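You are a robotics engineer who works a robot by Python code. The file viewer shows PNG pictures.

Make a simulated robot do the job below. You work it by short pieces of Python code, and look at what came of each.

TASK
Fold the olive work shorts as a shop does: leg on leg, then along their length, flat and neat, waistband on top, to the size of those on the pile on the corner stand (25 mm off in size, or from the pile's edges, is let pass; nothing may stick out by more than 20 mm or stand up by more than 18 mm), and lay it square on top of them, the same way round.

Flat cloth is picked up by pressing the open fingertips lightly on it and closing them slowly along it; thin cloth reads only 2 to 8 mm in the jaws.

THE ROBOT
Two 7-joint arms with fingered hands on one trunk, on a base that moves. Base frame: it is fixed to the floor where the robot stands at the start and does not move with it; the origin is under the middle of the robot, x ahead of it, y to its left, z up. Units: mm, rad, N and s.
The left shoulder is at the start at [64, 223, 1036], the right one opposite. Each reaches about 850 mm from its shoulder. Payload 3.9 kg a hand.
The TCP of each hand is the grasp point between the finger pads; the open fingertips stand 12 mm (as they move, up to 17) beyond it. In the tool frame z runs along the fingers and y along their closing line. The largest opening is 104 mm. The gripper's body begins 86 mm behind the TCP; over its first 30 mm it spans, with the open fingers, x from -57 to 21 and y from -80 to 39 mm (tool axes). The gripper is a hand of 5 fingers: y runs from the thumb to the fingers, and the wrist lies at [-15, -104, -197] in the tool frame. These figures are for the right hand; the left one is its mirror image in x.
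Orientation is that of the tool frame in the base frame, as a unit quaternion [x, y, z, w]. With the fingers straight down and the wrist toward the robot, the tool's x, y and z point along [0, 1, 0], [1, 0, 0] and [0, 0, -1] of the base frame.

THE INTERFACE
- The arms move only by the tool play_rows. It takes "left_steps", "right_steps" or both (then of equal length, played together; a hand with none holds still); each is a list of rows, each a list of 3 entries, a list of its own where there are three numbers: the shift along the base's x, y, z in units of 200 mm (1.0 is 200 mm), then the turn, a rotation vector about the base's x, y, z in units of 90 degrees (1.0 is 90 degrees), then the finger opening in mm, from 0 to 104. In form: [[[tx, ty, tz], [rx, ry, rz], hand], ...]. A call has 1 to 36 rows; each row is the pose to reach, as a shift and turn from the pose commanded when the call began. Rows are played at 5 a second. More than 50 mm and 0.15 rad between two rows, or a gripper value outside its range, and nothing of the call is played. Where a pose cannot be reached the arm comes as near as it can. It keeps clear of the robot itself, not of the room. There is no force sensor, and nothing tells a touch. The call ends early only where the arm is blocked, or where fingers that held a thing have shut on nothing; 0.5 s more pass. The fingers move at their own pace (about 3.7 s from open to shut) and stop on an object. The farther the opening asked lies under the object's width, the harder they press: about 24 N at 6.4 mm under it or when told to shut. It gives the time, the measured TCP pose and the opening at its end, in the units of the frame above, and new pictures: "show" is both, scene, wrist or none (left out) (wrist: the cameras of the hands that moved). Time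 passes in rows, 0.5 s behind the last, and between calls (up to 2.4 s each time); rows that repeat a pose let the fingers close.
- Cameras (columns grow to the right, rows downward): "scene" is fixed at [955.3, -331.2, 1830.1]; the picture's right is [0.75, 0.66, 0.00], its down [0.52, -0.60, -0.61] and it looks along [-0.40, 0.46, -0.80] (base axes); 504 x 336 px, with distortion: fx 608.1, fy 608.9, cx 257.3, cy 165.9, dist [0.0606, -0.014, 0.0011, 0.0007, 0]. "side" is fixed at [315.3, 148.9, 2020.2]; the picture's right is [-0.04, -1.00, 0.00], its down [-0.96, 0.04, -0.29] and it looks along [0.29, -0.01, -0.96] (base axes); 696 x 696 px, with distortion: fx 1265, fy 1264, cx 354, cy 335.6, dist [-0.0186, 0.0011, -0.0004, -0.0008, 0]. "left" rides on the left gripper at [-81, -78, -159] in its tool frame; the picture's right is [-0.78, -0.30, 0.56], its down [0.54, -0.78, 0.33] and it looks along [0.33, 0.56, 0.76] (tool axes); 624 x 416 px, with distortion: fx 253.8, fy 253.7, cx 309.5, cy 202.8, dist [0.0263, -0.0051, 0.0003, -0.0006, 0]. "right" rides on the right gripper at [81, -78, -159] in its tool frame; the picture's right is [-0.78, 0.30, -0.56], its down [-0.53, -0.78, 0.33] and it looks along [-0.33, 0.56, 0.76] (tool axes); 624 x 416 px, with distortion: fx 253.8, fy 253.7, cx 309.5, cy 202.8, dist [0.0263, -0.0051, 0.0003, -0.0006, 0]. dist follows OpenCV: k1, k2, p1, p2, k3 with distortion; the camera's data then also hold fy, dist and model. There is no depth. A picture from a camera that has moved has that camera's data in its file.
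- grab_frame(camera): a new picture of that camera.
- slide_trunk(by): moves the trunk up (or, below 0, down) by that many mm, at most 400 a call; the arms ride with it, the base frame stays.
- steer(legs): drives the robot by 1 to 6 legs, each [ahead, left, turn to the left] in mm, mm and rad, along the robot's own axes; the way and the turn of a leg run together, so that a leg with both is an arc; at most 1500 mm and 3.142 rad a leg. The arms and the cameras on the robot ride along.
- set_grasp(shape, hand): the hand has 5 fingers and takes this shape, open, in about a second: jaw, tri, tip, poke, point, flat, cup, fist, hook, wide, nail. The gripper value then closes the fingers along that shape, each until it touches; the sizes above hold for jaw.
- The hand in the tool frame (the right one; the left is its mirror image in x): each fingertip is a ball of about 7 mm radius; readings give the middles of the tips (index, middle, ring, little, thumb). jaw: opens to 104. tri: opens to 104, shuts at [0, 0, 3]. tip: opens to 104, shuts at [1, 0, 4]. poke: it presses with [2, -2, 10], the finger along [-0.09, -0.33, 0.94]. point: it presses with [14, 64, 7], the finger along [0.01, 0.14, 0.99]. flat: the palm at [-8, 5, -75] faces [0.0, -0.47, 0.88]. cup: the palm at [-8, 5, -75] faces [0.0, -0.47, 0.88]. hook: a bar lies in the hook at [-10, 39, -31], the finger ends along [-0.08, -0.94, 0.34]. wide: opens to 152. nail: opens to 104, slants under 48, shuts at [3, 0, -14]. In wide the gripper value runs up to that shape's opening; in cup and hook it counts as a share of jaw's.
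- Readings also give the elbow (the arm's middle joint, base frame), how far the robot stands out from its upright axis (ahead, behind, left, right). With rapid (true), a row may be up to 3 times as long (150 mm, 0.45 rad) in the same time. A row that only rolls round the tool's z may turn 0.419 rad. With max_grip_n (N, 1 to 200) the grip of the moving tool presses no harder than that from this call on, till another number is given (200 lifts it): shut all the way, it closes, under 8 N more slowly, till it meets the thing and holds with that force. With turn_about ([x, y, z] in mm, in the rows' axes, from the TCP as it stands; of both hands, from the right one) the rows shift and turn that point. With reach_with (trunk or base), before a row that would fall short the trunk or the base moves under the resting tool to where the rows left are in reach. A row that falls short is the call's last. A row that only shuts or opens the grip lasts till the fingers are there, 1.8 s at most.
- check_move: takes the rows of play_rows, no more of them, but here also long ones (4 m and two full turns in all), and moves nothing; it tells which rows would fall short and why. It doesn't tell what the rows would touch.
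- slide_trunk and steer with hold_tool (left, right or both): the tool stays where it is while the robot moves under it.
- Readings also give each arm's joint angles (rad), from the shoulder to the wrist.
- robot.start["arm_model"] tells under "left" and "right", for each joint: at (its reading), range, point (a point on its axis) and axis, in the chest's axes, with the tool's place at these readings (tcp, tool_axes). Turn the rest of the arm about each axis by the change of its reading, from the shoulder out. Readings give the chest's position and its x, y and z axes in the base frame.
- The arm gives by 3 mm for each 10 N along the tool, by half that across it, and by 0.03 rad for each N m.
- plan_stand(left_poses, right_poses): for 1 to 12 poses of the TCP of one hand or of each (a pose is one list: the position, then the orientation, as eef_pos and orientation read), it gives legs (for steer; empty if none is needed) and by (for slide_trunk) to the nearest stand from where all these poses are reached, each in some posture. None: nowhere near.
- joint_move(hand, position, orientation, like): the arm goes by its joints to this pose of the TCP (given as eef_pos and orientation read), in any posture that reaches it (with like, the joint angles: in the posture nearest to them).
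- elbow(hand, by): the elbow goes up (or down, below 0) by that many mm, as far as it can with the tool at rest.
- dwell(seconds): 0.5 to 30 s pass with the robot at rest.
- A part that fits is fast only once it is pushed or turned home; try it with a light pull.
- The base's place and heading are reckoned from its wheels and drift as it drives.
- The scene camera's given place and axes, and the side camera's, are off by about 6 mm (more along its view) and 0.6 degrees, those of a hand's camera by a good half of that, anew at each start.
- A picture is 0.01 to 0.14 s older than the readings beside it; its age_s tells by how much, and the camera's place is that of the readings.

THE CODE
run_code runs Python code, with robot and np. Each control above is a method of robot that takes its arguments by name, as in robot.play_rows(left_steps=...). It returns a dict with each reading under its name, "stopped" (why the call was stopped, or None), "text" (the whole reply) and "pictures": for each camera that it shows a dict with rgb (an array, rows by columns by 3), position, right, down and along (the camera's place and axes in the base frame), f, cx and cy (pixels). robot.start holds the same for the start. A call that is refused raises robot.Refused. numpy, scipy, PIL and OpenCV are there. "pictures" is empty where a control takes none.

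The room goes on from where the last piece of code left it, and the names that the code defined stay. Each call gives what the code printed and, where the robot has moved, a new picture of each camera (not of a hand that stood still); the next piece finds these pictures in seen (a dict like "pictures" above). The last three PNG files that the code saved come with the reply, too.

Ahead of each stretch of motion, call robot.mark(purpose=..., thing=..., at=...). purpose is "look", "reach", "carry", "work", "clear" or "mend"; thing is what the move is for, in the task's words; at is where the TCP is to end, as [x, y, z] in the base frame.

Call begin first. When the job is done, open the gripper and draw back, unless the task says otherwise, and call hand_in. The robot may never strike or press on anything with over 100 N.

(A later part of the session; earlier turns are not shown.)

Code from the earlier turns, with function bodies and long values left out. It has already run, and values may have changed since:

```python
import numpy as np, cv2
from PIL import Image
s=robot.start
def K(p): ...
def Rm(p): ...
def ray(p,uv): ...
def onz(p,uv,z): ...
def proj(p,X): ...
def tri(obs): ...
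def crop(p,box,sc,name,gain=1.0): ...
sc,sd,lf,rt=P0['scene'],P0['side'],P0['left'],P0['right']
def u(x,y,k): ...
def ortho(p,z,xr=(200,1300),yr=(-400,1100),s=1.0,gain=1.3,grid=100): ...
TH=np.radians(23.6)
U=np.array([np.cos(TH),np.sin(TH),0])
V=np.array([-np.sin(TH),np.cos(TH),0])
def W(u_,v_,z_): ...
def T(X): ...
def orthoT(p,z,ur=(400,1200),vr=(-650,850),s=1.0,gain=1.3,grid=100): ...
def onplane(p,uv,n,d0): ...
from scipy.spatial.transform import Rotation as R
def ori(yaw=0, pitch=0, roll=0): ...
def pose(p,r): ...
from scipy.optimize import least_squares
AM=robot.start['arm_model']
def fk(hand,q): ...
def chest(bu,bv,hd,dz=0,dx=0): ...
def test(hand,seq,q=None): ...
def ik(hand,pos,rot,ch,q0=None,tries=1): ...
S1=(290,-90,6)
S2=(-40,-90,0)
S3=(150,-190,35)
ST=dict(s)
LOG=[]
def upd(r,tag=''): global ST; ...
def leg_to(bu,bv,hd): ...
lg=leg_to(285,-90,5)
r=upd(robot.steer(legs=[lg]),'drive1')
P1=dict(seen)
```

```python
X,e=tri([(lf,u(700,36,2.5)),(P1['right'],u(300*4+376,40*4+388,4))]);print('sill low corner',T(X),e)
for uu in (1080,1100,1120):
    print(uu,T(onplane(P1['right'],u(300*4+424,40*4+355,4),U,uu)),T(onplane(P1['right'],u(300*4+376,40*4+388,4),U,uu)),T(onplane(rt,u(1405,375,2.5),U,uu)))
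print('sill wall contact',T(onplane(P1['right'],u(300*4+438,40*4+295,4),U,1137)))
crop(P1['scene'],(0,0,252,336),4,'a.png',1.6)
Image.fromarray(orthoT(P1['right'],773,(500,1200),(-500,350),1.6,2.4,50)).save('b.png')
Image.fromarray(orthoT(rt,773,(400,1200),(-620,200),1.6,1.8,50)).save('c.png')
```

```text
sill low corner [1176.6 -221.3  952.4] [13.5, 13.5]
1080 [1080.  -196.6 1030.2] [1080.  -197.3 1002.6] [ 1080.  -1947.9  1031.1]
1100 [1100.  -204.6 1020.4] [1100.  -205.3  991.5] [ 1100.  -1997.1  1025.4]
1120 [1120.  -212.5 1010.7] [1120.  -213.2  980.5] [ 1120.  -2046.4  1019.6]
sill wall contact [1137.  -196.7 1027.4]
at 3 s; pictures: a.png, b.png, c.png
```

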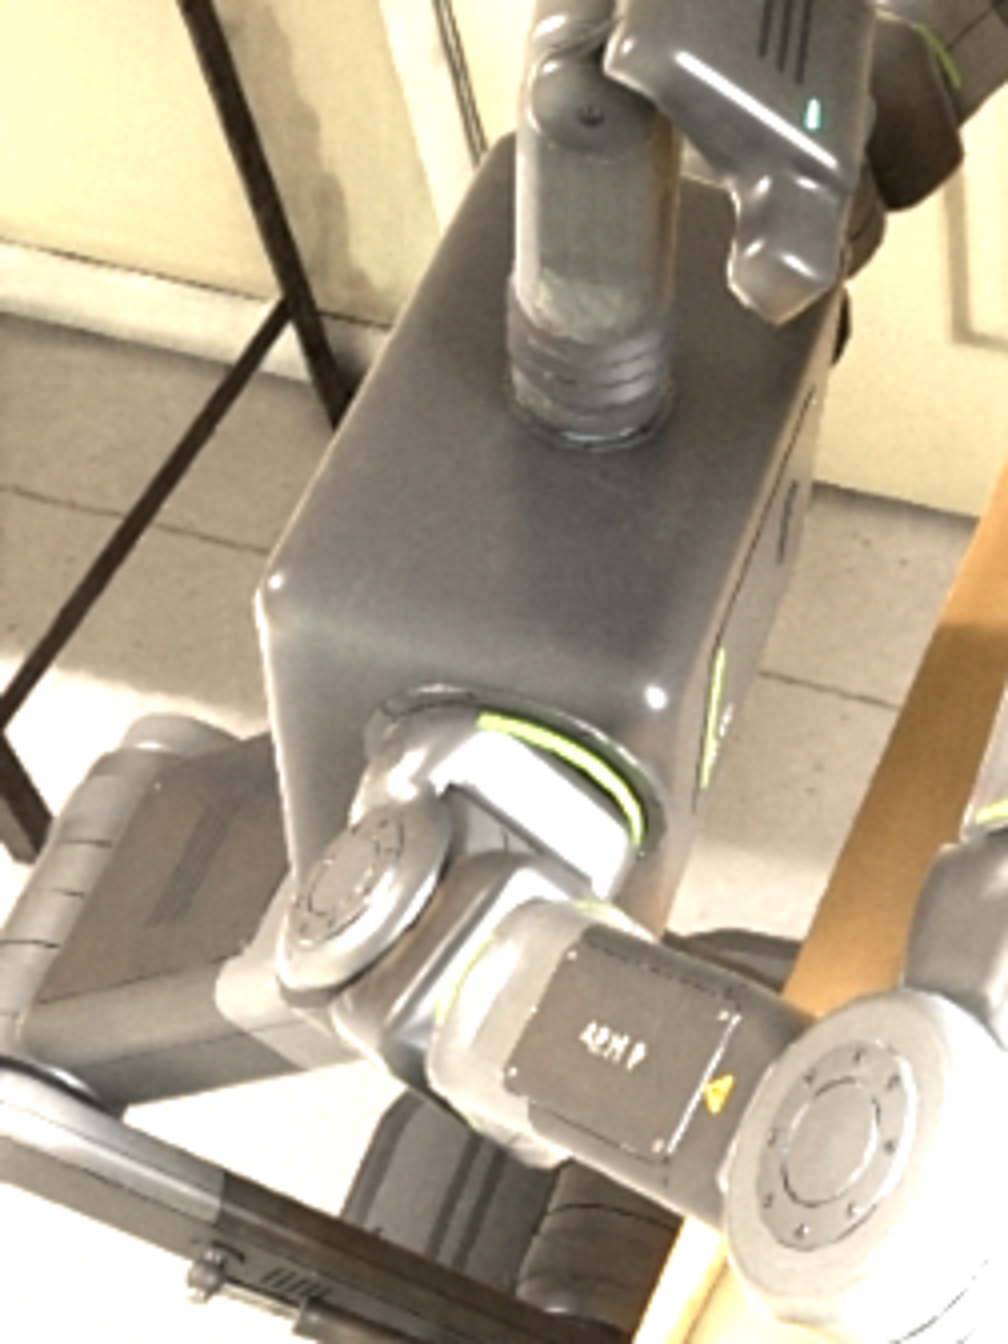

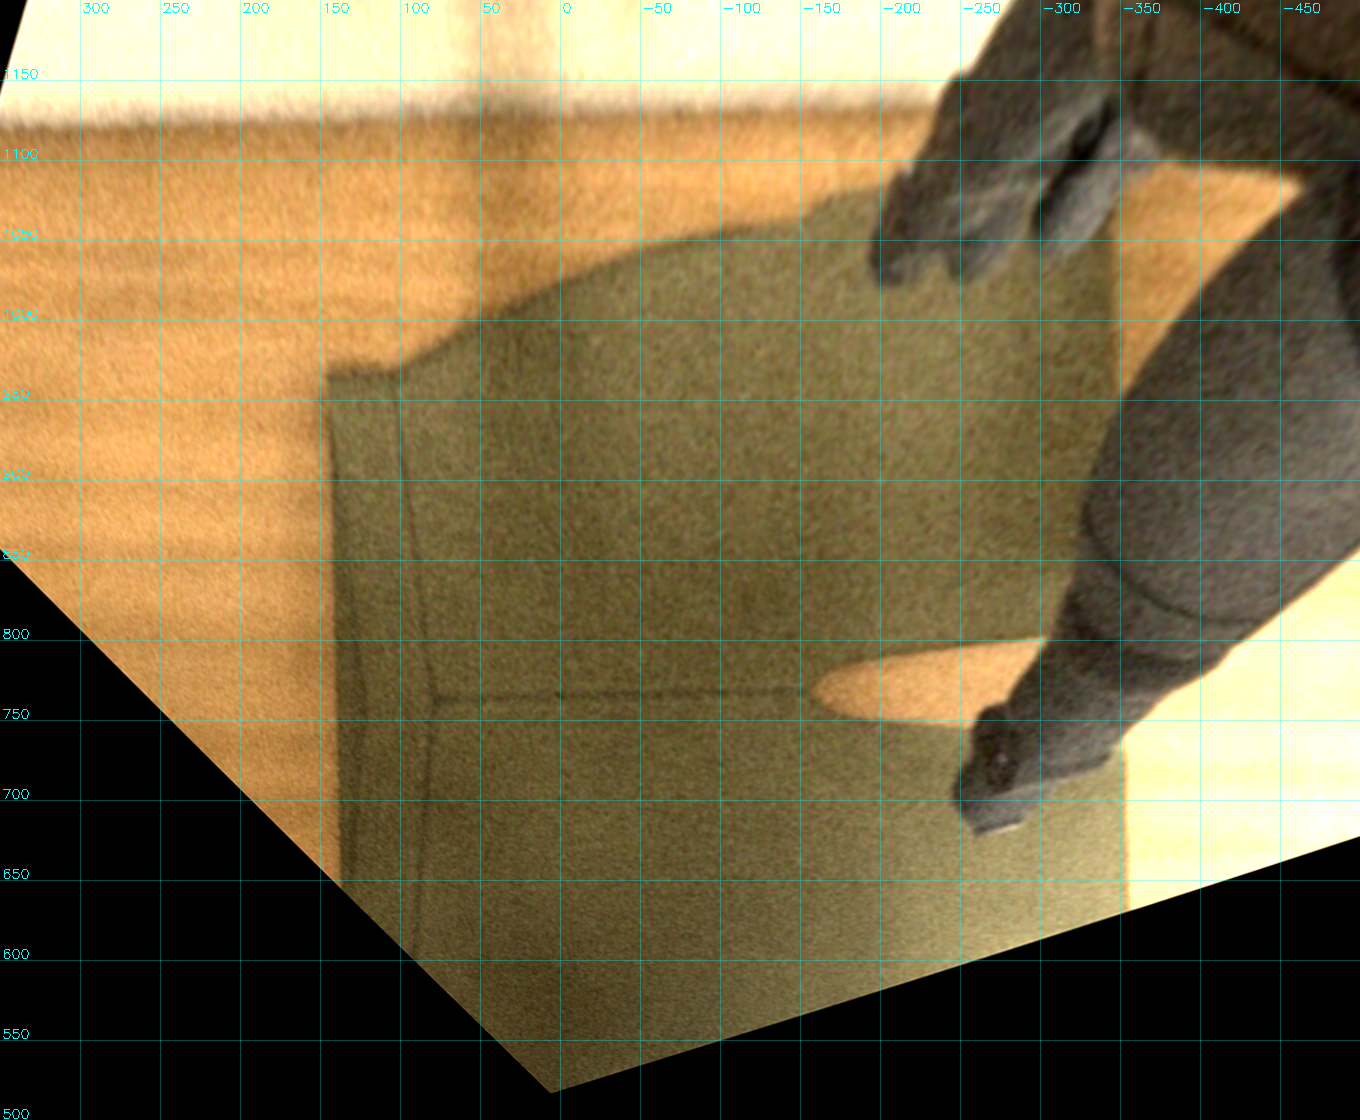

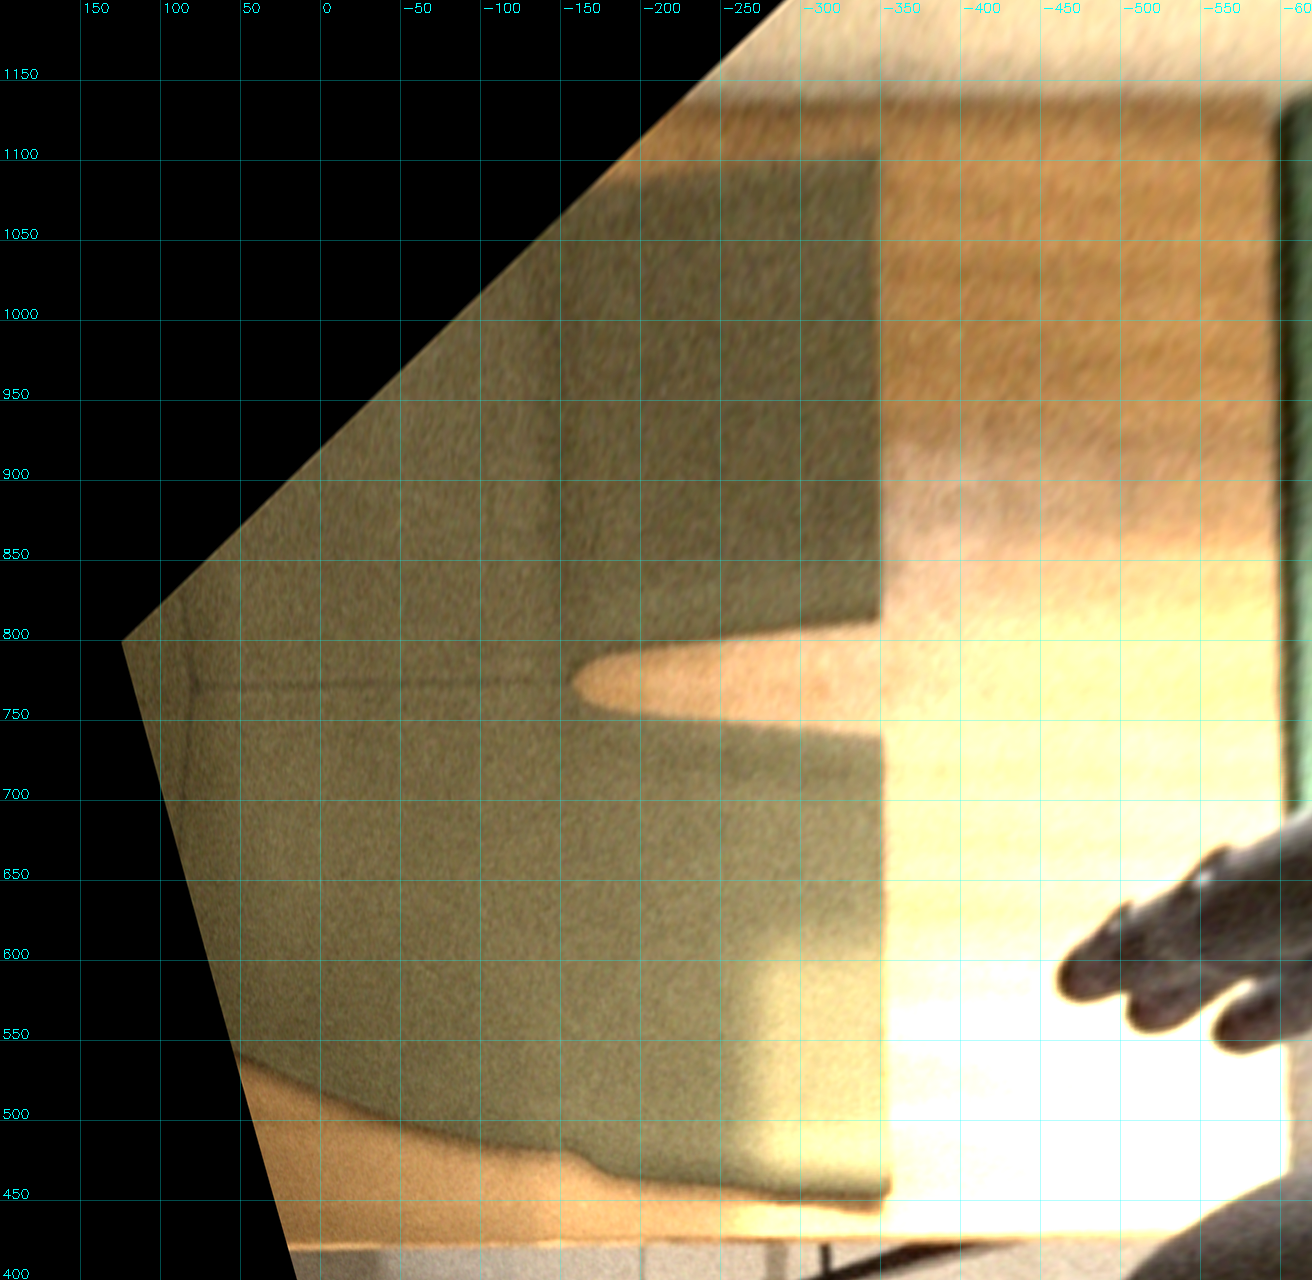

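```python
sc1=P1['scene']
for z in (0,):
    print('feet',T(onz(sc1,[u(340,435,4),u(25,865,4)],z)))
f1=T(onz(sc1,u(340,435,4),0))
print('leg top pts',T(onplane(sc1,u(288,310,4),V,f1[1])),T(onplane(sc1,u(195,0,4),V,f1[1])))
for z in (150,200,250): print(z,'bar',T(onz(sc1,[u(288,310,4),u(3,715,4)],z)))
print('skirting',T(onz(sc1,[u(0,315,4),u(310,385,4),u(815,485,4),u(975,520,4)],0)))
print('knee',T(onz(sc1,u(130,730,4),650)),T(onz(sc1,u(130,730,4),700)))
crop(sc,(0,100,130,336),5,'a.png',1.5)
```

```text
feet [[-435.1  709.1    0. ]
 [-457.7  162.8    0. ]]
leg top pts [-446.6  709.1  171.5] [-433.4  709.1  532.9]
150 bar [[-462.1  727.2  150. ]
 [-458.   219.4  150. ]]
200 bar [[-426.2  685.2  200. ]
 [-422.3  192.5  200. ]]
250 bar [[-390.4  643.1  250. ]
 [-386.6  165.5  250. ]]
skirting [[-850.   754.5    0. ]
 [-496.5  762.5    0. ]
 [  46.7  792.2    0. ]
 [ 214.   797.     0. ]]
knee [-24.  -37.4 650. ] [  8.5 -64.9 700. ]
at 3 s; pictures: a.png
```

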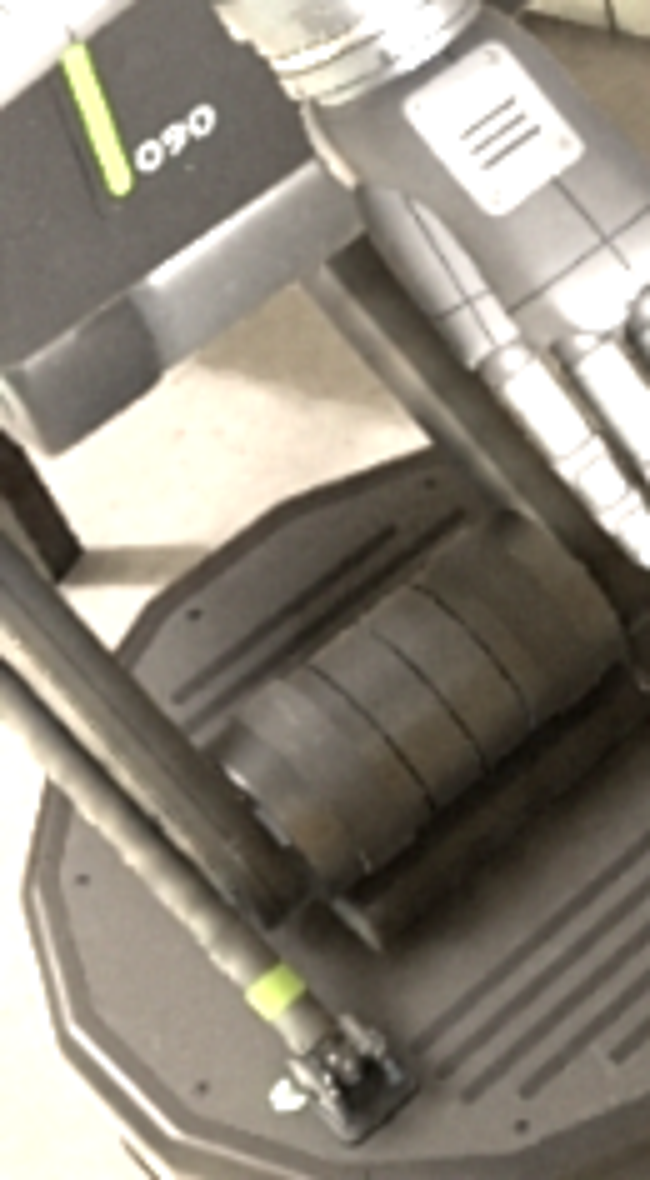

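```python
np.set_printoptions(precision=2,suppress=True)
def curch():
    return np.array(ST['chest position']),np.array(ST['chest axes']).T
qL=np.array(ST['left_joint angles']);qR=np.array(ST['right_joint angles'])
for tgt,o in (((930,-300,1000),(-10,10)),((900,-300,1000),(-10,25)),((960,-310,950),(-15,0))):
    e,q1,el,wr=ik('right',W(*tgt),ori(*o),curch(),qL)
    print(tgt,e,q1,el)
    c,A=curch(); p0=T(c+A@fk('right',qR)[0]); 
    for t in np.linspace(0,1,7):
        p,Rq,pts=fk('right',qR+(q1-qR)*t); pp=T(c+A@p); 
        d=np.array(tgt)-p0; d/=np.linalg.norm(d); off=(pp-p0)-((pp-p0)@d)*d
        print('   ',round(t,2),pp.round(),T(A@Rq[:,2]),round(np.linalg.norm(off)))
S1=(291,-89,6.3);S2=(10,-100,0)
for hand,L,v_,sg in(('left',180,112,1),('right',298,-315,-1)):
    seq=[((768+L-100,v_,950),(sg*15,0),S1),((768+L,v_,785),(sg*15,0),S1)]
    for a,st in((30,S1),(60,S1),(80,S1),(80,S2),(120,S2),(150,S2),(180,S2)):
        seq.append(((768+L*np.cos(np.radians(a)),v_,790+.92*L*np.sin(np.radians(a))),(round(sg*(15-30*a/180)),round(min(35,a/3))),st))
    test(hand,seq,qL)
```

```text
(930, -300, 1000) 0.008180341632367607 [ 1.98  0.89 -1.42  1.74  1.02 -1.49  1.08] [ 617.74 -521.68 1085.71]
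    0.0 [ 726.  -96. 1086.] [-0.  0. -1.] 0
    0.17 [ 662.    8. 1112.] [-0.45  0.66 -0.6 ] 29
    0.33 [ 669.   49. 1230.] [-0.33  0.9   0.28] 116
    0.5 [ 784.    4. 1319.] [0.41 0.6  0.69] 242
    0.67 [ 924. -103. 1285.] [0.97 0.11 0.21] 269
    0.83 [ 985. -216. 1147.] [ 0.8  -0.13 -0.58] 167
    1.0 [ 930. -300. 1000.] [ 0.17 -0.03 -0.98] 0
(900, -300, 1000) 0.013716960445210995 [ 1.87  1.01 -1.37  2.06  0.72 -1.5   1.27] [ 594.52 -548.69 1060.57]
    0.0 [ 726.  -96. 1086.] [-0.  0. -1.] 0
    0.17 [ 659.    2. 1100.] [-0.43  0.66 -0.61] 26
    0.33 [ 649.   42. 1201.] [-0.35  0.91  0.23] 69
    0.5 [ 738.    5. 1283.] [0.34 0.66 0.67] 182
    0.67 [ 862.  -87. 1262.] [0.93 0.22 0.29] 221
    0.83 [ 931. -197. 1144.] [ 0.89 -0.05 -0.44] 150
    1.0 [ 900. -300. 1000.] [ 0.42 -0.07 -0.91] 0
(960, -310, 950) 0.0067539612446852765 [ 1.92  0.8  -1.46  1.49  1.1  -1.48  1.04] [ 639.29 -497.7  1075.34]
    0.0 [ 726.  -96. 1086.] [-0.  0. -1.] 0
    0.17 [ 671.   12. 1114.] [-0.46  0.67 -0.58] 47
    0.33 [ 698.   56. 1235.] [-0.29  0.91  0.31] 128
    0.5 [ 836.    2. 1314.] [0.49 0.56 0.67] 261
    0.67 [ 985. -116. 1258.] [0.99 0.02 0.12] 288
    0.83 [1034. -235. 1101.] [ 0.7  -0.18 -0.69] 175
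    1.0 [ 960. -310.  950.] [ 0. -0. -1.] 0
left [848 112 950] (15, 0) (291, -89, 6.3) err 0.0 [2.01, 0.64, -1.55, 1.78, 1.19, -1.52, 1.29] elbow [ 577.  349. 1104.] wrist [ 743.  100. 1147.]
left [948 112 785] (15, 0) (291, -89, 6.3) err 0.0 [1.69, 0.46, -1.64, 1.36, 0.93, -1.18, 1.21] elbow [ 619.  300. 1014.] wrist [843.  99. 982.]
left [924. 112. 873.] (10, 10) (291, -89, 6.3) err 0.0 [1.8, 0.59, -1.58, 1.66, 0.84, -1.26, 1.25] elbow [ 595.  338. 1046.] wrist [ 786.  103. 1049.]
left [858. 112. 933.] (5, 20) (291, -89, 6.3) err 0.0 [1.88, 0.78, -1.55, 2.04, 0.73, -1.33, 1.35] elbow [ 553.  382. 1066.] wrist [ 692.  113. 1083.]
left [799. 112. 953.] (2, 27) (291, -89, 6.3) err 0.0 [1.91, 0.9, -1.56, 2.32, 0.63, -1.38, 1.45] elbow [ 520.  408. 1070.] wrist [ 616.  121. 1081.]
left [799. 112. 953.] (2, 27) (10, -100, 0) err 0.0 [1.83, 0.57, -1.54, 1.21, 0.75, -0.85, 0.98] elbow [ 362.  284. 1055.] wrist [ 616.  121. 1081.]
left [678. 112. 933.] (-5, 35) (10, -100, 0) err 0.0 [1.67, 0.93, -1.46, 1.88, 0.41, -0.92, 1.24] elbow [ 286.  376. 1019.] wrist [ 481.  144. 1035.]
left [612. 112. 873.] (-10, 35) (10, -100, 0) err 0.0 [1.49, 1.09, -1.46, 2.1, 0.21, -0.85, 1.35] elbow [240. 405. 992.] wrist [419. 161. 974.]
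left [588. 112. 790.] (-15, 35) (10, -100, 0) err 0.0 [1.24, 1.12, -1.45, 2.06, -0.11, -0.69, 1.5] elbow [217. 410. 958.] wrist [400. 178. 892.]
right [ 966 -315  950] (-15, 0) (291, -89, 6.3) err 0.0 [1.91, 0.81, -1.45, 1.48, 1.1, -1.47, 1.02] elbow [ 642. -498. 1074.] wrist [ 861. -302. 1147.]
right [1066 -315  785] (-15, 0) (291, -89, 6.3) err 0.0 [1.63, 0.55, -1.49, 0.92, 0.99, -1.06, 0.88] elbow [ 684. -424. 1001.] wrist [ 961. -302.  982.]
right [1026. -315.  927.] (-10, 10) (291, -89, 6.3) err 0.0 [1.82, 0.77, -1.45, 1.38, 0.93, -1.23, 0.96] elbow [ 652. -488. 1052.] wrist [ 888. -306. 1103.]
right [ 917. -315. 1027.] (-5, 20) (291, -89, 6.3) err 0.0 [2.0, 1.04, -1.41, 1.92, 0.94, -1.38, 1.07] elbow [ 588. -553. 1083.] wrist [ 751. -315. 1177.]
right [ 820. -315. 1060.] (-2, 27) (291, -89, 6.3) err 0.0 [2.15, 1.23, -1.39, 2.29, 0.99, -1.47, 1.17] elbow [ 532. -589. 1088.] wrist [ 637. -324. 1188.]
right [ 820. -315. 1060.] (-2, 27) (10, -100, 0) err 0.0 [1.97, 0.45, -1.44, 0.93, 0.97, -0.91, 0.67] elbow [ 373. -446. 1101.] wrist [ 637. -324. 1188.]
right [ 619. -315. 1027.] (5, 35) (10, -100, 0) err 0.0 [1.85, 1.03, -1.36, 2.06, 0.68, -1.1, 1.12] elbow [ 261. -593. 1056.] wrist [ 422. -347. 1129.]
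right [ 510. -315.  927.] (10, 35) (10, -100, 0) err 1.2 [1.61, 1.31, -1.44, 2.47, 0.36, -1.02, 1.34] elbow [ 178. -634. 1023.] wrist [ 318. -365. 1029.]
right [ 470. -315.  790.] (15, 35) (10, -100, 0) err 0.1 [1.16, 1.35, -1.58, 2.43, -0.37, -0.85, 1.67] elbow [ 151. -638.  985.] wrist [ 282. -381.  892.]
at 3 s; pictures: none, as the robot has not moved
```

```python
tgt=(915,-300,990);o=(-10,20)
e,q1,el,wr=ik('right',W(*tgt),ori(*o),curch(),qL);print(e,q1)
robot.mark(purpose='reach',thing='far hem corner of the olive work shorts',at=W(1070,-315,785).round().tolist())
try:
    r=upd(robot.joint_move(hand='right',position=W(*tgt).tolist(),orientation=ori(*o).as_quat().tolist(),like=q1.tolist()),'jm')
except robot.Refused as e: print('refused',e)
```

```text
0.010947256976242273 [ 1.87  0.97 -1.37  1.95  0.8  -1.48  1.21]
jm stopped: None t 8.1 base [290.87 -89.32] hd 6.3
   left [ 773.72  305.49 1074.3 ] open 103.7 q [1.991, 1.07, -1.093, 1.703, 1.393, -1.705, 0.581] elbow [ 464.  435. 1086.]
   right [ 915.31 -299.6   989.6 ] open 103.7 q [1.81, 0.965, -1.29, 1.955, 0.782, -1.508, 1.182] elbow [ 605. -538. 1053.]
at 8 s; pictures: scene, right, side
```

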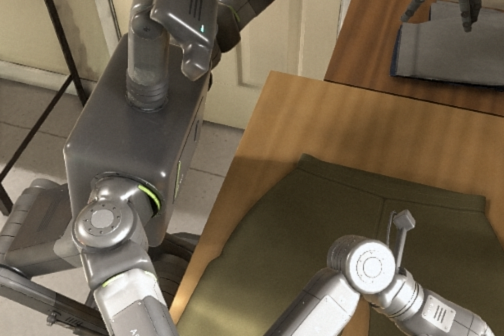

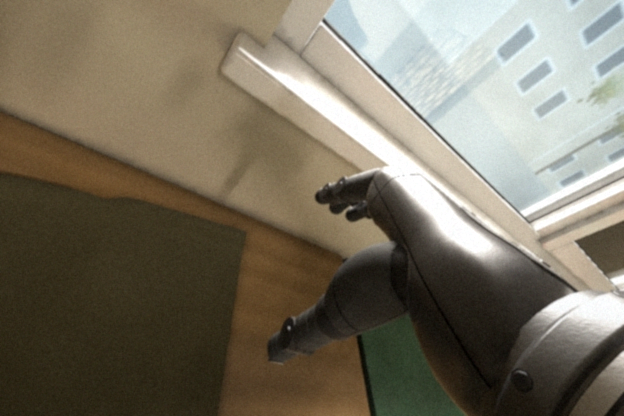

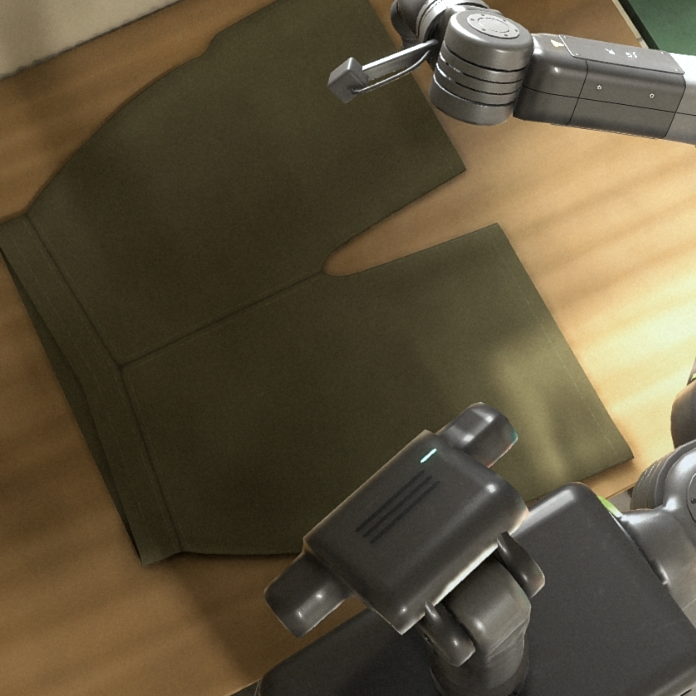

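```python
from scipy.spatial.transform import Slerp
from scipy.interpolate import PchipInterpolator
P2=dict(seen)
CMD={}
def sync(hands=('left','right')):
    for h in hands:
        CMD[h]=dict(p=np.array(ST[h+'_eef_pos'],float),r=R.from_quat(ST[h+'_orientation']),g=CMD[h]['g'] if h in CMD else 104.)
sync()
def path(h,wps,n,ease=True):
    # wps: list of (pos table coords, Rotation or None, opening or None[, time share]); smooth through them in n rows
    c=CMD[h]; Ps=[c['p']];Rs=[c['r']];Gs=[c['g']];ts=[0]
    for w in wps:
        Ps.append(W(*w[0]));Rs.append(Rs[-1] if w[1] is None else w[1]);Gs.append(Gs[-1] if w[2] is None else w[2])
        d=np.linalg.norm(Ps[-1]-Ps[-2])+250*(Rs[-1]*Rs[-2].inv()).magnitude()+1e-3
        ts.append(w[3] if len(w)>3 else ts[-1]+d)
    ts=np.array(ts)/ts[-1]
    x=np.arange(1,n+1)/n
    if ease: x=0.5*x+0.5*(1-np.cos(np.pi*x))/2
    x=np.clip(x,0,1)
    pp=PchipInterpolator(ts,np.array(Ps))(x); rr=Slerp(ts,R.concatenate(Rs))(x); gg=np.interp(x,ts,Gs)
    return [(pp[i],rr[i],gg[i]) for i in range(n)]
def torows(h,poses):
    c=CMD[h]
    return [[((p-c['p'])/200).tolist(),((r*c['r'].inv()).as_rotvec()/(np.pi/2)).tolist(),float(g)] for p,r,g in poses]
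def stepmax(h,poses):
    c=CMD[h];L=[(c['p'],c['r'],0)]+list(poses)
    return round(max(np.linalg.norm(a[0]-b[0]) for a,b in zip(L,L[1:])),1),round(max((a[1]*b[1].inv()).magnitude() for a,b in zip(L,L[1:])),3)
def chk(**hp):
    print({h:stepmax(h,p) for h,p in hp.items()})
    r=robot.check_move(**{h+'_steps':torows(h,p) for h,p in hp.items()}); print(r['text']); return r
def play(tag='',show=None,extra={},**hp):
    kw={h+'_steps':torows(h,p) for h,p in hp.items()}
    if show: kw['show']=show
    r=robot.play_rows(**kw,**extra)
    for h,p in hp.items(): CMD[h]=dict(p=p[-1][0].copy(),r=p[-1][1],g=p[-1][2])
    upd(r,tag)
    for h in hp:
        print('   ',h,'meas-cmd',T(np.array(r[h+'_eef_pos'])-CMD[h]['p']),'rot %.3f'%(R.from_quat(r[h+'_orientation'])*CMD[h]['r'].inv()).magnitude(),'tips',r[h+'_fingertips'])
    if r['stopped']: print(r['text'])
    return r
pl=path('left',[((935,108,860),ori(15,0),46)],12)
pr=path('right',[((1045,-308,860),ori(-8,0),46)],12)
chk(left=pl,right=pr)
robot.mark(purpose='reach',thing='waist and hem corners of the far leg of the olive work shorts',at=W(1070,-310,785).round().tolist())
r=play('pre1',left=pl,right=pr)
```

```text
{'left': (np.float64(35.4), 0.016), 'right': (np.float64(19.5), 0.037)}
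every row is in reach
left fingertips at the last pose, as now bent (base frame): [[862.0, 504.0, 858.0], [852.0, 518.0, 857.0], [842.0, 532.0, 861.0], [830.0, 542.0, 880.0], [767.0, 436.0, 859.0]]
right fingertips at the last pose, as now bent (base frame): [[1135.0, 157.0, 857.0], [1141.0, 141.0, 856.0], [1145.0, 124.0, 860.0], [1147.0, 109.0, 879.0], [1024.0, 120.0, 858.0]]
pre1 stopped: None t 11.8 base [290.87 -89.32] hd 6.3
   left [934.83 107.76 861.5 ] open 46.5 q [1.682, 0.478, -1.37, 1.442, 0.902, -1.426, 1.101] elbow [ 612.  304. 1017.]
   right [1045.37 -307.64  860.3 ] open 45.8 q [1.686, 0.627, -1.335, 1.093, 1.0, -1.216, 0.75] elbow [ 671. -449. 1020.]
    left meas-cmd [-0.17 -0.24  1.5 ] rot 0.002 tips [[-6.1, 30.2, 3.7], [11.3, 30.1, 3.6], [27.3, 31.0, 0.2], [42.7, 32.8, -11.5], [-0.2, -30.9, 2.7]]
    right meas-cmd [0.37 0.36 0.3 ] rot 0.006 tips [[6.2, 29.5, 3.9], [-12.0, 30.4, 4.0], [-27.0, 30.1, 0.4], [-42.2, 33.1, -12.2], [-0.1, -31.4, 3.3]]
at 12 s; pictures: scene, right, left, side
```

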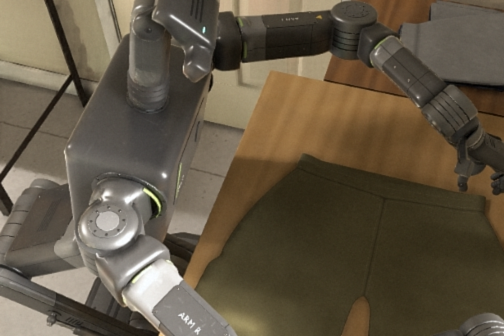

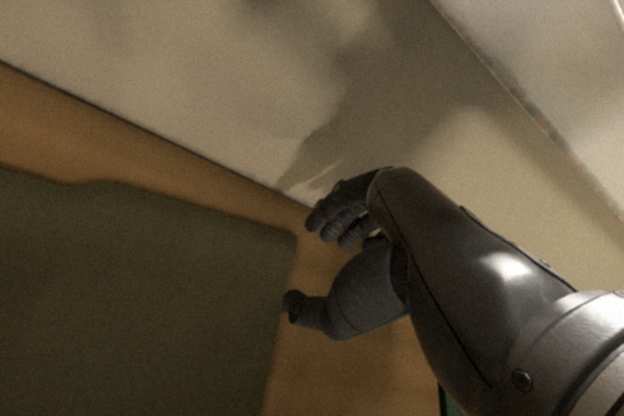

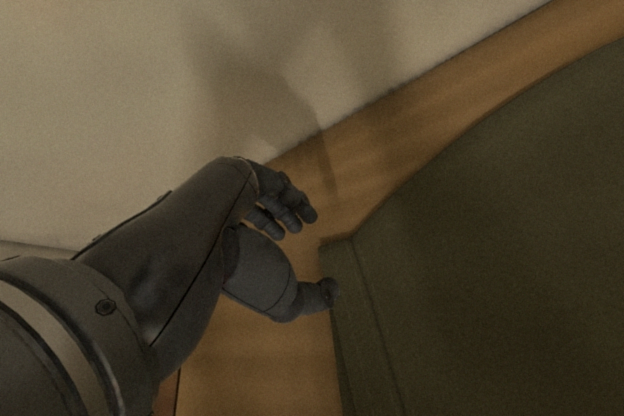

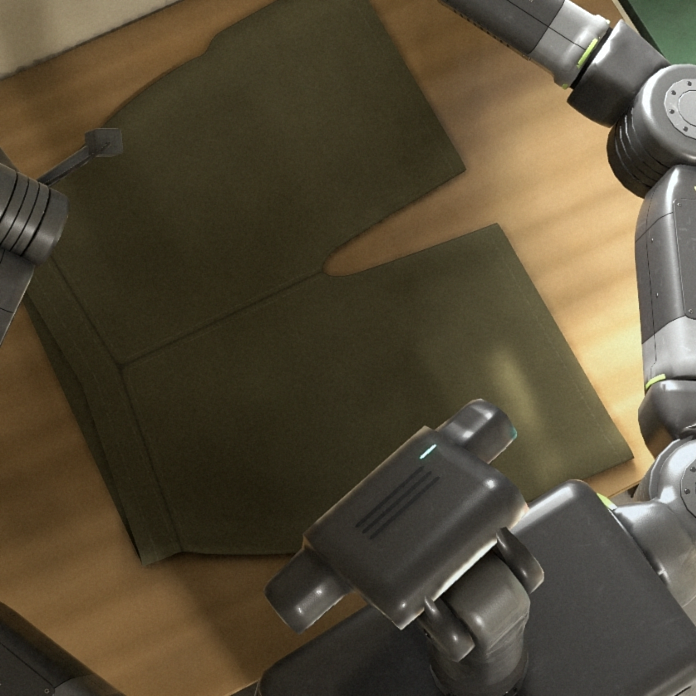

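```python
P3=dict(seen)
IM={'sc':P3['scene'],'sd':P2['side'],'l0':lf,'r0':rt,'l1':P1['left'],'r1':P1['right'],'r2':P2['right'],'l3':P3['left'],'r3':P3['right']}
LM={'A':(970,143,775),'B':(969,102,775),'C':(768,78,775),'D':(772,-155,775),'E':(570,135,775),'F':(568,94,775),'G':(810,-347,775),'H':(738,-349,775),'I':(1100,-343,775),'J':(455,-353,775)}
vis={'sc':'ABCDEF','sd':'BCDEFGHJ','l0':'CDEFGHI','r0':'CDGHIJ','l1':'ABC','r1':'ABCD','r2':'I','l3':'AB','r3':'I'}
def mosaic(items,name,hw=14,k=7,cols=7):
    tiles=[];org={}
    for (n,p,uv) in items:
        x0=int(round(uv[0]))-hw;y0=int(round(uv[1]))-hw;org[n]=(x0,y0)
        pad=cv2.copyMakeBorder(p['rgb'],60,60,60,60,cv2.BORDER_REPLICATE)
        c=pad[y0+60:y0+60+2*hw,x0+60:x0+60+2*hw].astype(float)
        c=cv2.GaussianBlur(c,(0,0),0.5)
        lo,hi=np.percentile(c,1),np.percentile(c,99.5); g=c.mean(2); 
        c=np.clip((c-lo)/(hi-lo)*255,0,255).astype(np.uint8)
        c=cv2.resize(c,None,fx=k,fy=k,interpolation=cv2.INTER_CUBIC)
        c=cv2.copyMakeBorder(c,0,200-c.shape[0],0,200-c.shape[1],cv2.BORDER_CONSTANT)
        cv2.putText(c,n,(3,14),0,0.5,(0,255,255),1)
        cp=((np.array(uv)-[x0,y0]+.5)*k-.5).round().astype(int); cv2.circle(c,tuple(map(int,cp)),2,(255,0,0),-1)
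        tiles.append(c)
    while len(tiles)%cols: tiles.append(np.zeros_like(tiles[0]))
    Image.fromarray(np.vstack([np.hstack(tiles[i:i+cols]) for i in range(0,len(tiles),cols)])).save(name)
    return org
items=[(c+':'+l,IM[c],proj(IM[c],W(*LM[l]))) for c in vis for l in vis[c]]
ORG=mosaic(items,'a.png')
print([n for n,_,_ in items])
```

```text
['sc:A', 'sc:B', 'sc:C', 'sc:D', 'sc:E', 'sc:F', 'sd:B', 'sd:C', 'sd:D', 'sd:E', 'sd:F', 'sd:G', 'sd:H', 'sd:J', 'l0:C', 'l0:D', 'l0:E', 'l0:F', 'l0:G', 'l0:H', 'l0:I', 'r0:C', 'r0:D', 'r0:G', 'r0:H', 'r0:I', 'r0:J', 'l1:A', 'l1:B', 'l1:C', 'r1:A', 'r1:B', 'r1:C', 'r1:D', 'r2:I', 'l3:A', 'l3:B', 'r3:I']
at 12 s; pictures: a.png
```

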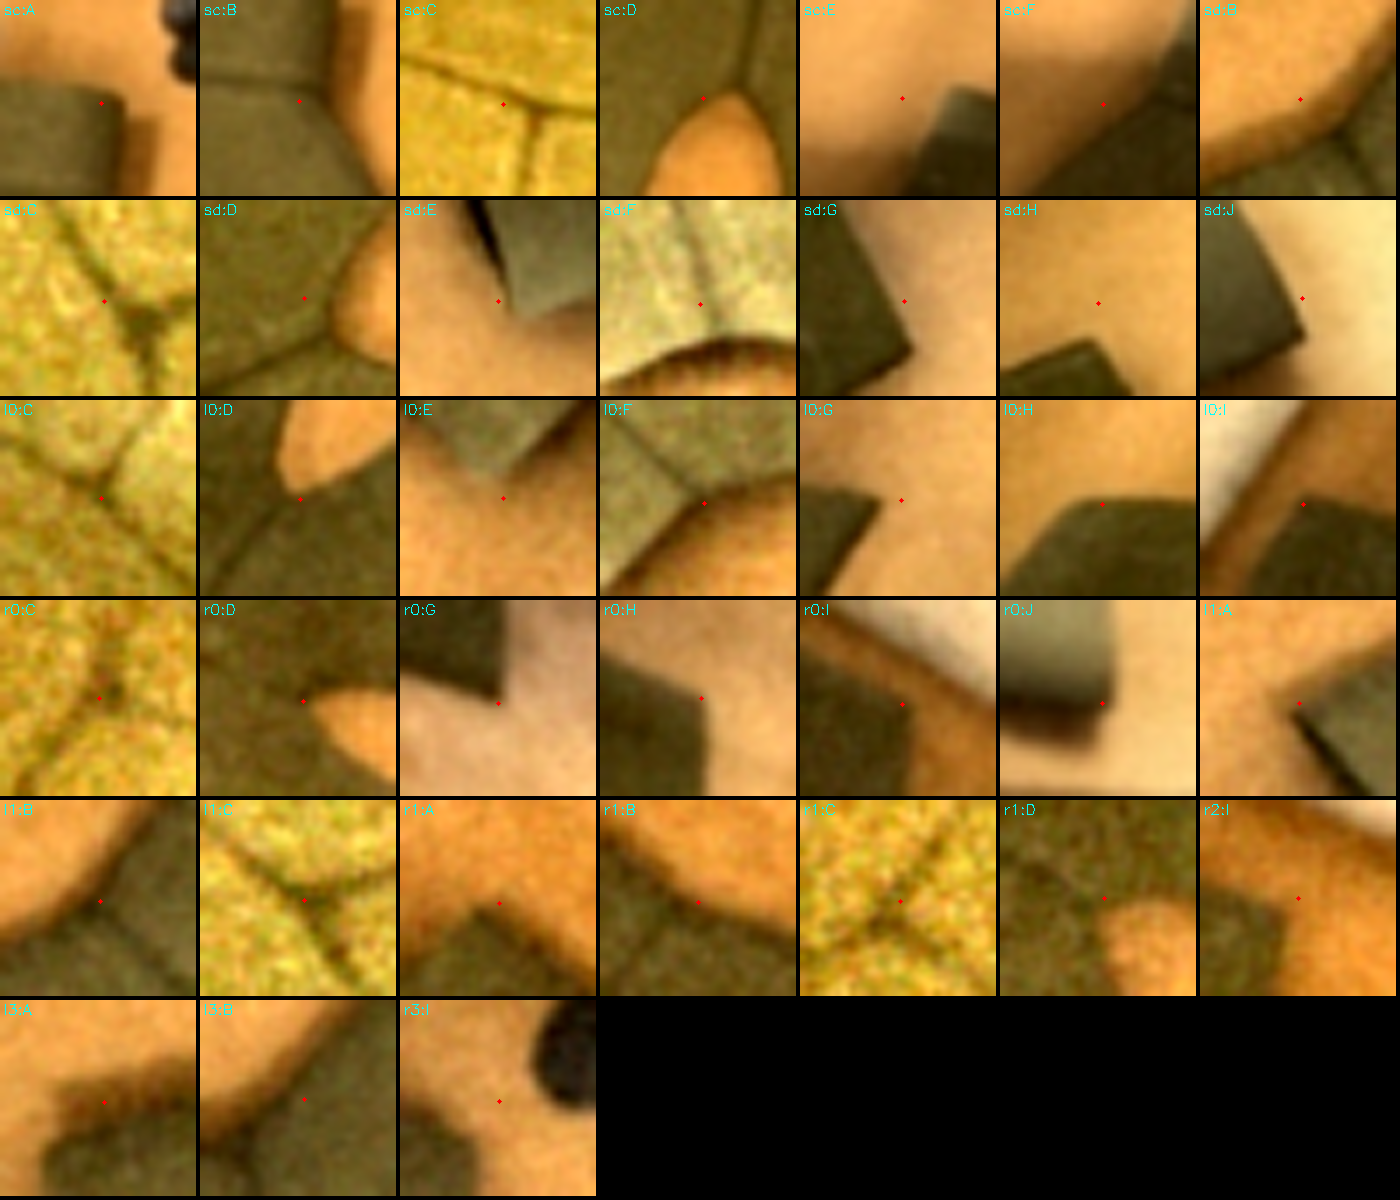

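```python
picks={'sc:A':(123,94),'sc:B':(326,88),'sc:C':(537,106),'sc:D':(738,88),'sc:E':(951,86),'sd:B':(1338,135),
'sd:C':(140,325),'sd:D':(330,338),'sd:E':(517,319),'sd:F':(718,338),'sd:G':(914,350),'sd:H':(1092,338),'sd:J':(1307,338),
'l0:C':(103,490),'l0:D':(288,494),'l0:E':(492,482),'l0:F':(704,494),'l0:G':(885,498),'l0:H':(1077,497),'l0:I':(1301,496),
'r0:C':(106,696),'r0:D':(308,706),'r0:G':(502,704),'r0:H':(706,700),'r0:I':(910,700),'r0:J':(1114,706),'l1:A':(1291,711),
'l1:B':(97,910),'l1:C':(306,904),'r1:A':(482,906),'r1:B':(672,905),'r1:C':(886,925),'r1:D':(1104,909),'r2:I':(1288,908),
'l3:A':(42,1150),'l3:B':(250,1142),'r3:I':(472,1140)}
OBS=[]
for n,(x,y) in picks.items():
    OBS.append((n.split(':')[0],n.split(':')[1],np.array(ORG[n])+(np.array([x%200,y%200])+.5)/7-.5))
# pile and table points
OBS+= [('sc','p1',np.array(u(360*9+325,672,9))),('l0','p1',np.array(u(130*7+888,280*7+660,7))),
       ('sc','p2',np.array(u(360*9+388,203,9))),('l1','p2',np.array(u(190*5+372,150*5+1130,5))),
       ('sc','p3',np.array(u(360*9+642,32,9))),('l1','p3',np.array(u(190*5+182,150*5+1020,5))),
       ('sc','p4',np.array(u(360*9+272,678,9))),('l0','p4',np.array(u(130*7+930,280*7+725,7))),('l1','p4',np.array(u(190*5+797,150*5+1003,5))),
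       ('sc','p5',np.array(u(360*9+527,215,9))),('l1','p5',np.array(u(190*5+340,150*5+1018,5)))]
LM.update(p1=(735,455,775),p2=(700,645,775),p3=(758,750,775),p4=(720,465,760),p5=(740,650,775))
GRP={'sc':('scene',None),'sd':('side',None),'l0':('left',None),'r0':('right',None),'l1':('left','d1'),'r1':('right','d1'),'r2':('right','d1'),'l3':('left','d1'),'r3':('right','d1')}
DR={'d1':np.array([302.2,34.6,0])}
def corr(p,cam,drift=None,piv=None):
    q=dict(p); M=Rm(p); pos=np.array(p['position'],float)+M.T@cam[:3]; M=(M.T@R.from_rotvec(cam[3:]).as_matrix()).T
    if drift is not None:
        Rz=R.from_euler('z',drift[2]).as_matrix(); pos=piv+Rz@(pos-piv)+np.array([drift[0],drift[1],0]); M=M@Rz.T
    q['position']=pos;q['right'],q['down'],q['along']=M; return q
def BA():
    global CAL,DRF,LMX
    cams=['scene','side','left','right'];ds=list(DR);ls=sorted({l for _,l,_ in OBS})
    x0=np.r_[np.zeros(24+3*len(ds)),np.concatenate([W(*LM[l]) for l in ls])]
    def un(x):
        return {c:x[6*i:6*i+6] for i,c in enumerate(cams)},{d:x[24+3*i:27+3*i] for i,d in enumerate(ds)},{l:x[24+3*len(ds)+3*i:][:3] for i,l in enumerate(ls)}
    def f(x):
        C,D,L=un(x); ims={n:corr(IM[n],C[GRP[n][0]],D.get(GRP[n][1]),DR.get(GRP[n][1])) for n in {o[0] for o in OBS}}
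        res=[(proj(ims[n],L[l])-uv)/0.6 for n,l,uv in OBS]
        for c in cams:
            k=1 if c in('scene','side') else .55
            res.append(C[c]/(k*np.array([4,4,8,.007,.007,.007])))
        for d in ds: res.append(D[d]/np.array([5,5,.01]))
        return np.concatenate(res)
    r=least_squares(f,x0,x_scale='jac',loss='soft_l1',f_scale=2)
    CAL,DRF,LMX=un(r.x); cov=np.linalg.inv(r.jac.T@r.jac); sdv=un(np.sqrt(np.diag(cov)))[2]
    print('rms',np.sqrt(np.mean(r.fun[:2*len(OBS)]**2))*.6)
    for c in cams: print(c,CAL[c][:3],np.degrees(CAL[c][3:]))
    for d in ds: print(d,T([*DRF[d][:2],0])[:2],np.degrees(DRF[d][2]))
    for l in ls: print(l,T(LMX[l]),'sd',sdv[l])
    print([(o[0],o[1],r.fun[2*i:2*i+2].round(1).tolist()) for i,o in enumerate(OBS) if np.abs(r.fun[2*i:2*i+2]).max()>2])
BA()
```

```text
rms 0.33902288182606055
scene [-2.14  0.58 -8.77] [ 0.22 -0.67 -0.17]
side [-0.76 -0.62  0.95] [ 0.12 -0.05 -0.27]
left [ 1.57  1.83 -3.74] [0.03 0.13 0.03]
right [-0.93 -2.78  1.03] [ 0.03 -0.11 -0.02]
d1 [-1.39  1.43] -0.5005514648568763
A [957.57 139.74 789.41] sd [2.37 2.6  2.63]
B [957.03  99.59 788.4 ] sd [2.32 2.49 2.65]
C [761.77  74.87 784.48] sd [2.26 2.27 2.65]
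D [ 766.62 -153.95  782.24] sd [2.25 2.03 2.8 ]
E [566.53 131.48 791.19] sd [2.21 2.22 3.84]
F [561.95  91.56 794.22] sd [ 3.54  3.7  24.91]
G [ 804.14 -341.64  783.51] sd [3.   2.2  3.69]
H [ 734.87 -343.05  784.72] sd [2.84 2.29 3.84]
I [1084.59 -337.41  787.31] sd [3.29 2.29 3.46]
J [ 453.33 -347.41  789.94] sd [3.01 3.19 7.73]
p1 [718.23 427.81 801.33] sd [2.65 4.91 4.91]
p2 [700.49 604.69 815.18] sd [ 5.07 10.17 10.65]
p3 [756.89 713.62 806.3 ] sd [ 6.62 17.47 15.08]
p4 [704.25 437.98 785.39] sd [2.67 3.79 4.22]
p5 [739.13 626.04 803.59] sd [ 4.72 10.81 10.79]
[('r1', 'B', [2.0, -0.3])]
at 12 s; pictures: none, as the robot has not moved
```

```python
def C_(n): return corr(IM[n],CAL[GRP[n][0]],DRF.get(GRP[n][1]),DR.get(GRP[n][1]))
def edgepts(p,A,B,n=25,hw=7,mode='grad'):
    # refine image points of a 3d segment A-B along the normal
    g=cv2.GaussianBlur(p['rgb'].astype(np.float32),(0,0),0.8); out=[]
    for t in np.linspace(0,1,n):
        X=A+(B-A)*t; a=proj(p,X); b=proj(p,X+(B-A)*1e-3); d=(b-a)/np.linalg.norm(b-a); nn=np.array([-d[1],d[0]])
        if not(8<a[0]<g.shape[1]-8 and 8<a[1]<g.shape[0]-8): continue
        ss=np.arange(-hw,hw+.01,.25); prof=0
        for o in range(-3,4):
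            pts=(a+o*d+ss[:,None]*nn).astype(np.float32); prof=prof+cv2.remap(g,pts[None,:,0].copy(),pts[None,:,1].copy(),cv2.INTER_LINEAR)[0]
        if mode=='dark': k=np.argmin(prof.sum(1))
        elif mode=='hue':
            h=(prof[:,2]+1)/(prof[:,0]+1); k=np.argmax(np.abs(np.gradient(h)))
        else: k=np.argmax(np.abs(np.gradient(prof.sum(1))))
        out.append(a+ss[k]*nn)
    return np.array(out)
for z in (770,778,786):
    print('z',z)
    for n,v0,v1 in(('sd',40,-120),('r0',-260,-560),('l0',150,-330),('l1',350,-50),('r1',300,-150),('r2',-50,-400),('l3',200,-80),('r3',-100,-330)):
        p=C_(n); e=edgepts(p,W(1118-0.012*v0,v0,778),W(1118-0.012*v1,v1,778),hw=10,mode='hue'); X=T(onz(p,e,z))
        print('  far',n,'u at v=-100: %.1f'%np.median(X[:,0]+0.012*(X[:,1]+100)), 'slope %.3f'%np.polyfit(X[:,1],X[:,0],1)[0])
    for n,u0,u1 in(('sc',620,950),('l0',630,820),('l1',650,1080)):
        p=C_(n); e=edgepts(p,W(u0,380,778),W(u1,385,778),hw=9,mode='dark'); X=T(onz(p,e,z))
        print('  left',n,'v at u=750: %.1f'%np.median(X[:,1]-0.012*(X[:,0]-750)), 'slope %.3f'%np.polyfit(X[:,0],X[:,1],1)[0])
```

```text
z 770
  far sd u at v=-100: 1131.1 slope -0.033
  far r0 u at v=-100: 1141.1 slope -0.009
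  far l0 u at v=-100: 1133.3 slope 0.002
  far l1 u at v=-100: 1130.1 slope -0.028
  far r1 u at v=-100: 1132.9 slope -0.018
  far r2 u at v=-100: 1133.1 slope -0.009
  far l3 u at v=-100: 1133.0 slope -0.031
  far r3 u at v=-100: 1132.2 slope -0.015
  left sc v at u=750: 393.2 slope -0.029
  left l0 v at u=750: 391.0 slope 0.015
  left l1 v at u=750: 388.9 slope 0.020
z 778
  far sd u at v=-100: 1126.1 slope -0.033
  far r0 u at v=-100: 1127.6 slope -0.009
  far l0 u at v=-100: 1122.6 slope 0.002
  far l1 u at v=-100: 1122.8 slope -0.028
  far r1 u at v=-100: 1124.6 slope -0.018
  far r2 u at v=-100: 1125.4 slope -0.009
  far l3 u at v=-100: 1124.9 slope -0.031
  far r3 u at v=-100: 1127.3 slope -0.015
  left sc v at u=750: 385.0 slope -0.029
  left l0 v at u=750: 385.4 slope 0.015
  left l1 v at u=750: 385.9 slope 0.020
z 786
  far sd u at v=-100: 1121.1 slope -0.033
  far r0 u at v=-100: 1114.1 slope -0.009
  far l0 u at v=-100: 1111.9 slope 0.002
  far l1 u at v=-100: 1115.5 slope -0.028
  far r1 u at v=-100: 1116.4 slope -0.018
  far r2 u at v=-100: 1117.7 slope -0.009
  far l3 u at v=-100: 1116.8 slope -0.031
  far r3 u at v=-100: 1122.3 slope -0.015
  left sc v at u=750: 376.9 slope -0.029
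  left l0 v at u=750: 379.8 slope 0.015
  left l1 v at u=750: 382.9 slope 0.020
at 12 s; pictures: none, as the robot has not moved
```

```python
def hc(p,hand): return corr(p,CAL[hand])
def toodo(X,d='d1'):
    D=DRF[d];piv=DR[d]; return piv+R.from_euler('z',-D[2]).apply(np.array(X)-np.array([D[0],D[1],0])-piv)
for l in 'ABCDEFIJGH': print(l,T(toodo(LMX[l])))
GL=(942,110);GR=(1066,-301)
pl=path('left',[((*GL,820),None,None),((*GL,789.5),None,None)],7)
pr=path('right',[((*GR,820),None,None),((*GR,789.5),None,None)],7)
chk(left=pl,right=pr)
r=play('down1',left=pl,right=pr)
```

```text
A [956.94 144.15 789.41]
B [956.75 103.98 788.4 ]
C [761.72  77.57 784.48]
D [ 768.56 -151.2   782.24]
E [565.99 132.47 791.19]
F [561.76  92.51 794.22]
I [1088.12 -331.88  787.31]
J [ 456.98 -347.39  789.94]
G [ 807.72 -338.56  783.51]
H [ 738.46 -340.58  784.72]
{'left': (np.float64(12.9), 0.0), 'right': (np.float64(13.3), 0.0)}
every row is in reach
left fingertips at the last pose, as now bent (base frame): [[846.0, 491.0, 787.0], [835.0, 504.0, 787.0], [826.0, 517.0, 791.0], [817.0, 531.0, 803.0], [794.0, 458.0, 788.0]]
right fingertips at the last pose, as now bent (base frame): [[1125.0, 164.0, 786.0], [1129.0, 148.0, 786.0], [1133.0, 132.0, 790.0], [1140.0, 119.0, 802.0], [1067.0, 142.0, 787.0]]
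down1 stopped: None t 13.8 base [290.87 -89.32] hd 6.3
   left [940.63 109.8  793.1 ] open 46.4 q [1.562, 0.466, -1.401, 1.395, 0.808, -1.316, 1.127] elbow [609. 300. 981.]
   right [1065.82 -301.3   793.1 ] open 45.9 q [1.595, 0.538, -1.37, 0.92, 0.977, -1.059, 0.73] elbow [ 680. -422.  993.]
    left meas-cmd [-1.37 -0.2   3.6 ] rot 0.002 tips [[-6.1, 30.2, 3.7], [11.3, 30.1, 3.6], [27.3, 31.0, 0.2], [42.7, 32.8, -11.5], [-0.4, -30.2, 3.2]]
    right meas-cmd [-0.18 -0.3   3.6 ] rot 0.007 tips [[6.2, 29.5, 3.9], [-12.0, 30.4, 4.0], [-27.0, 30.1, 0.4], [-42.2, 33.1, -12.2], [-0.1, -31.4, 3.3]]
at 14 s; pictures: scene, right, left, side
```

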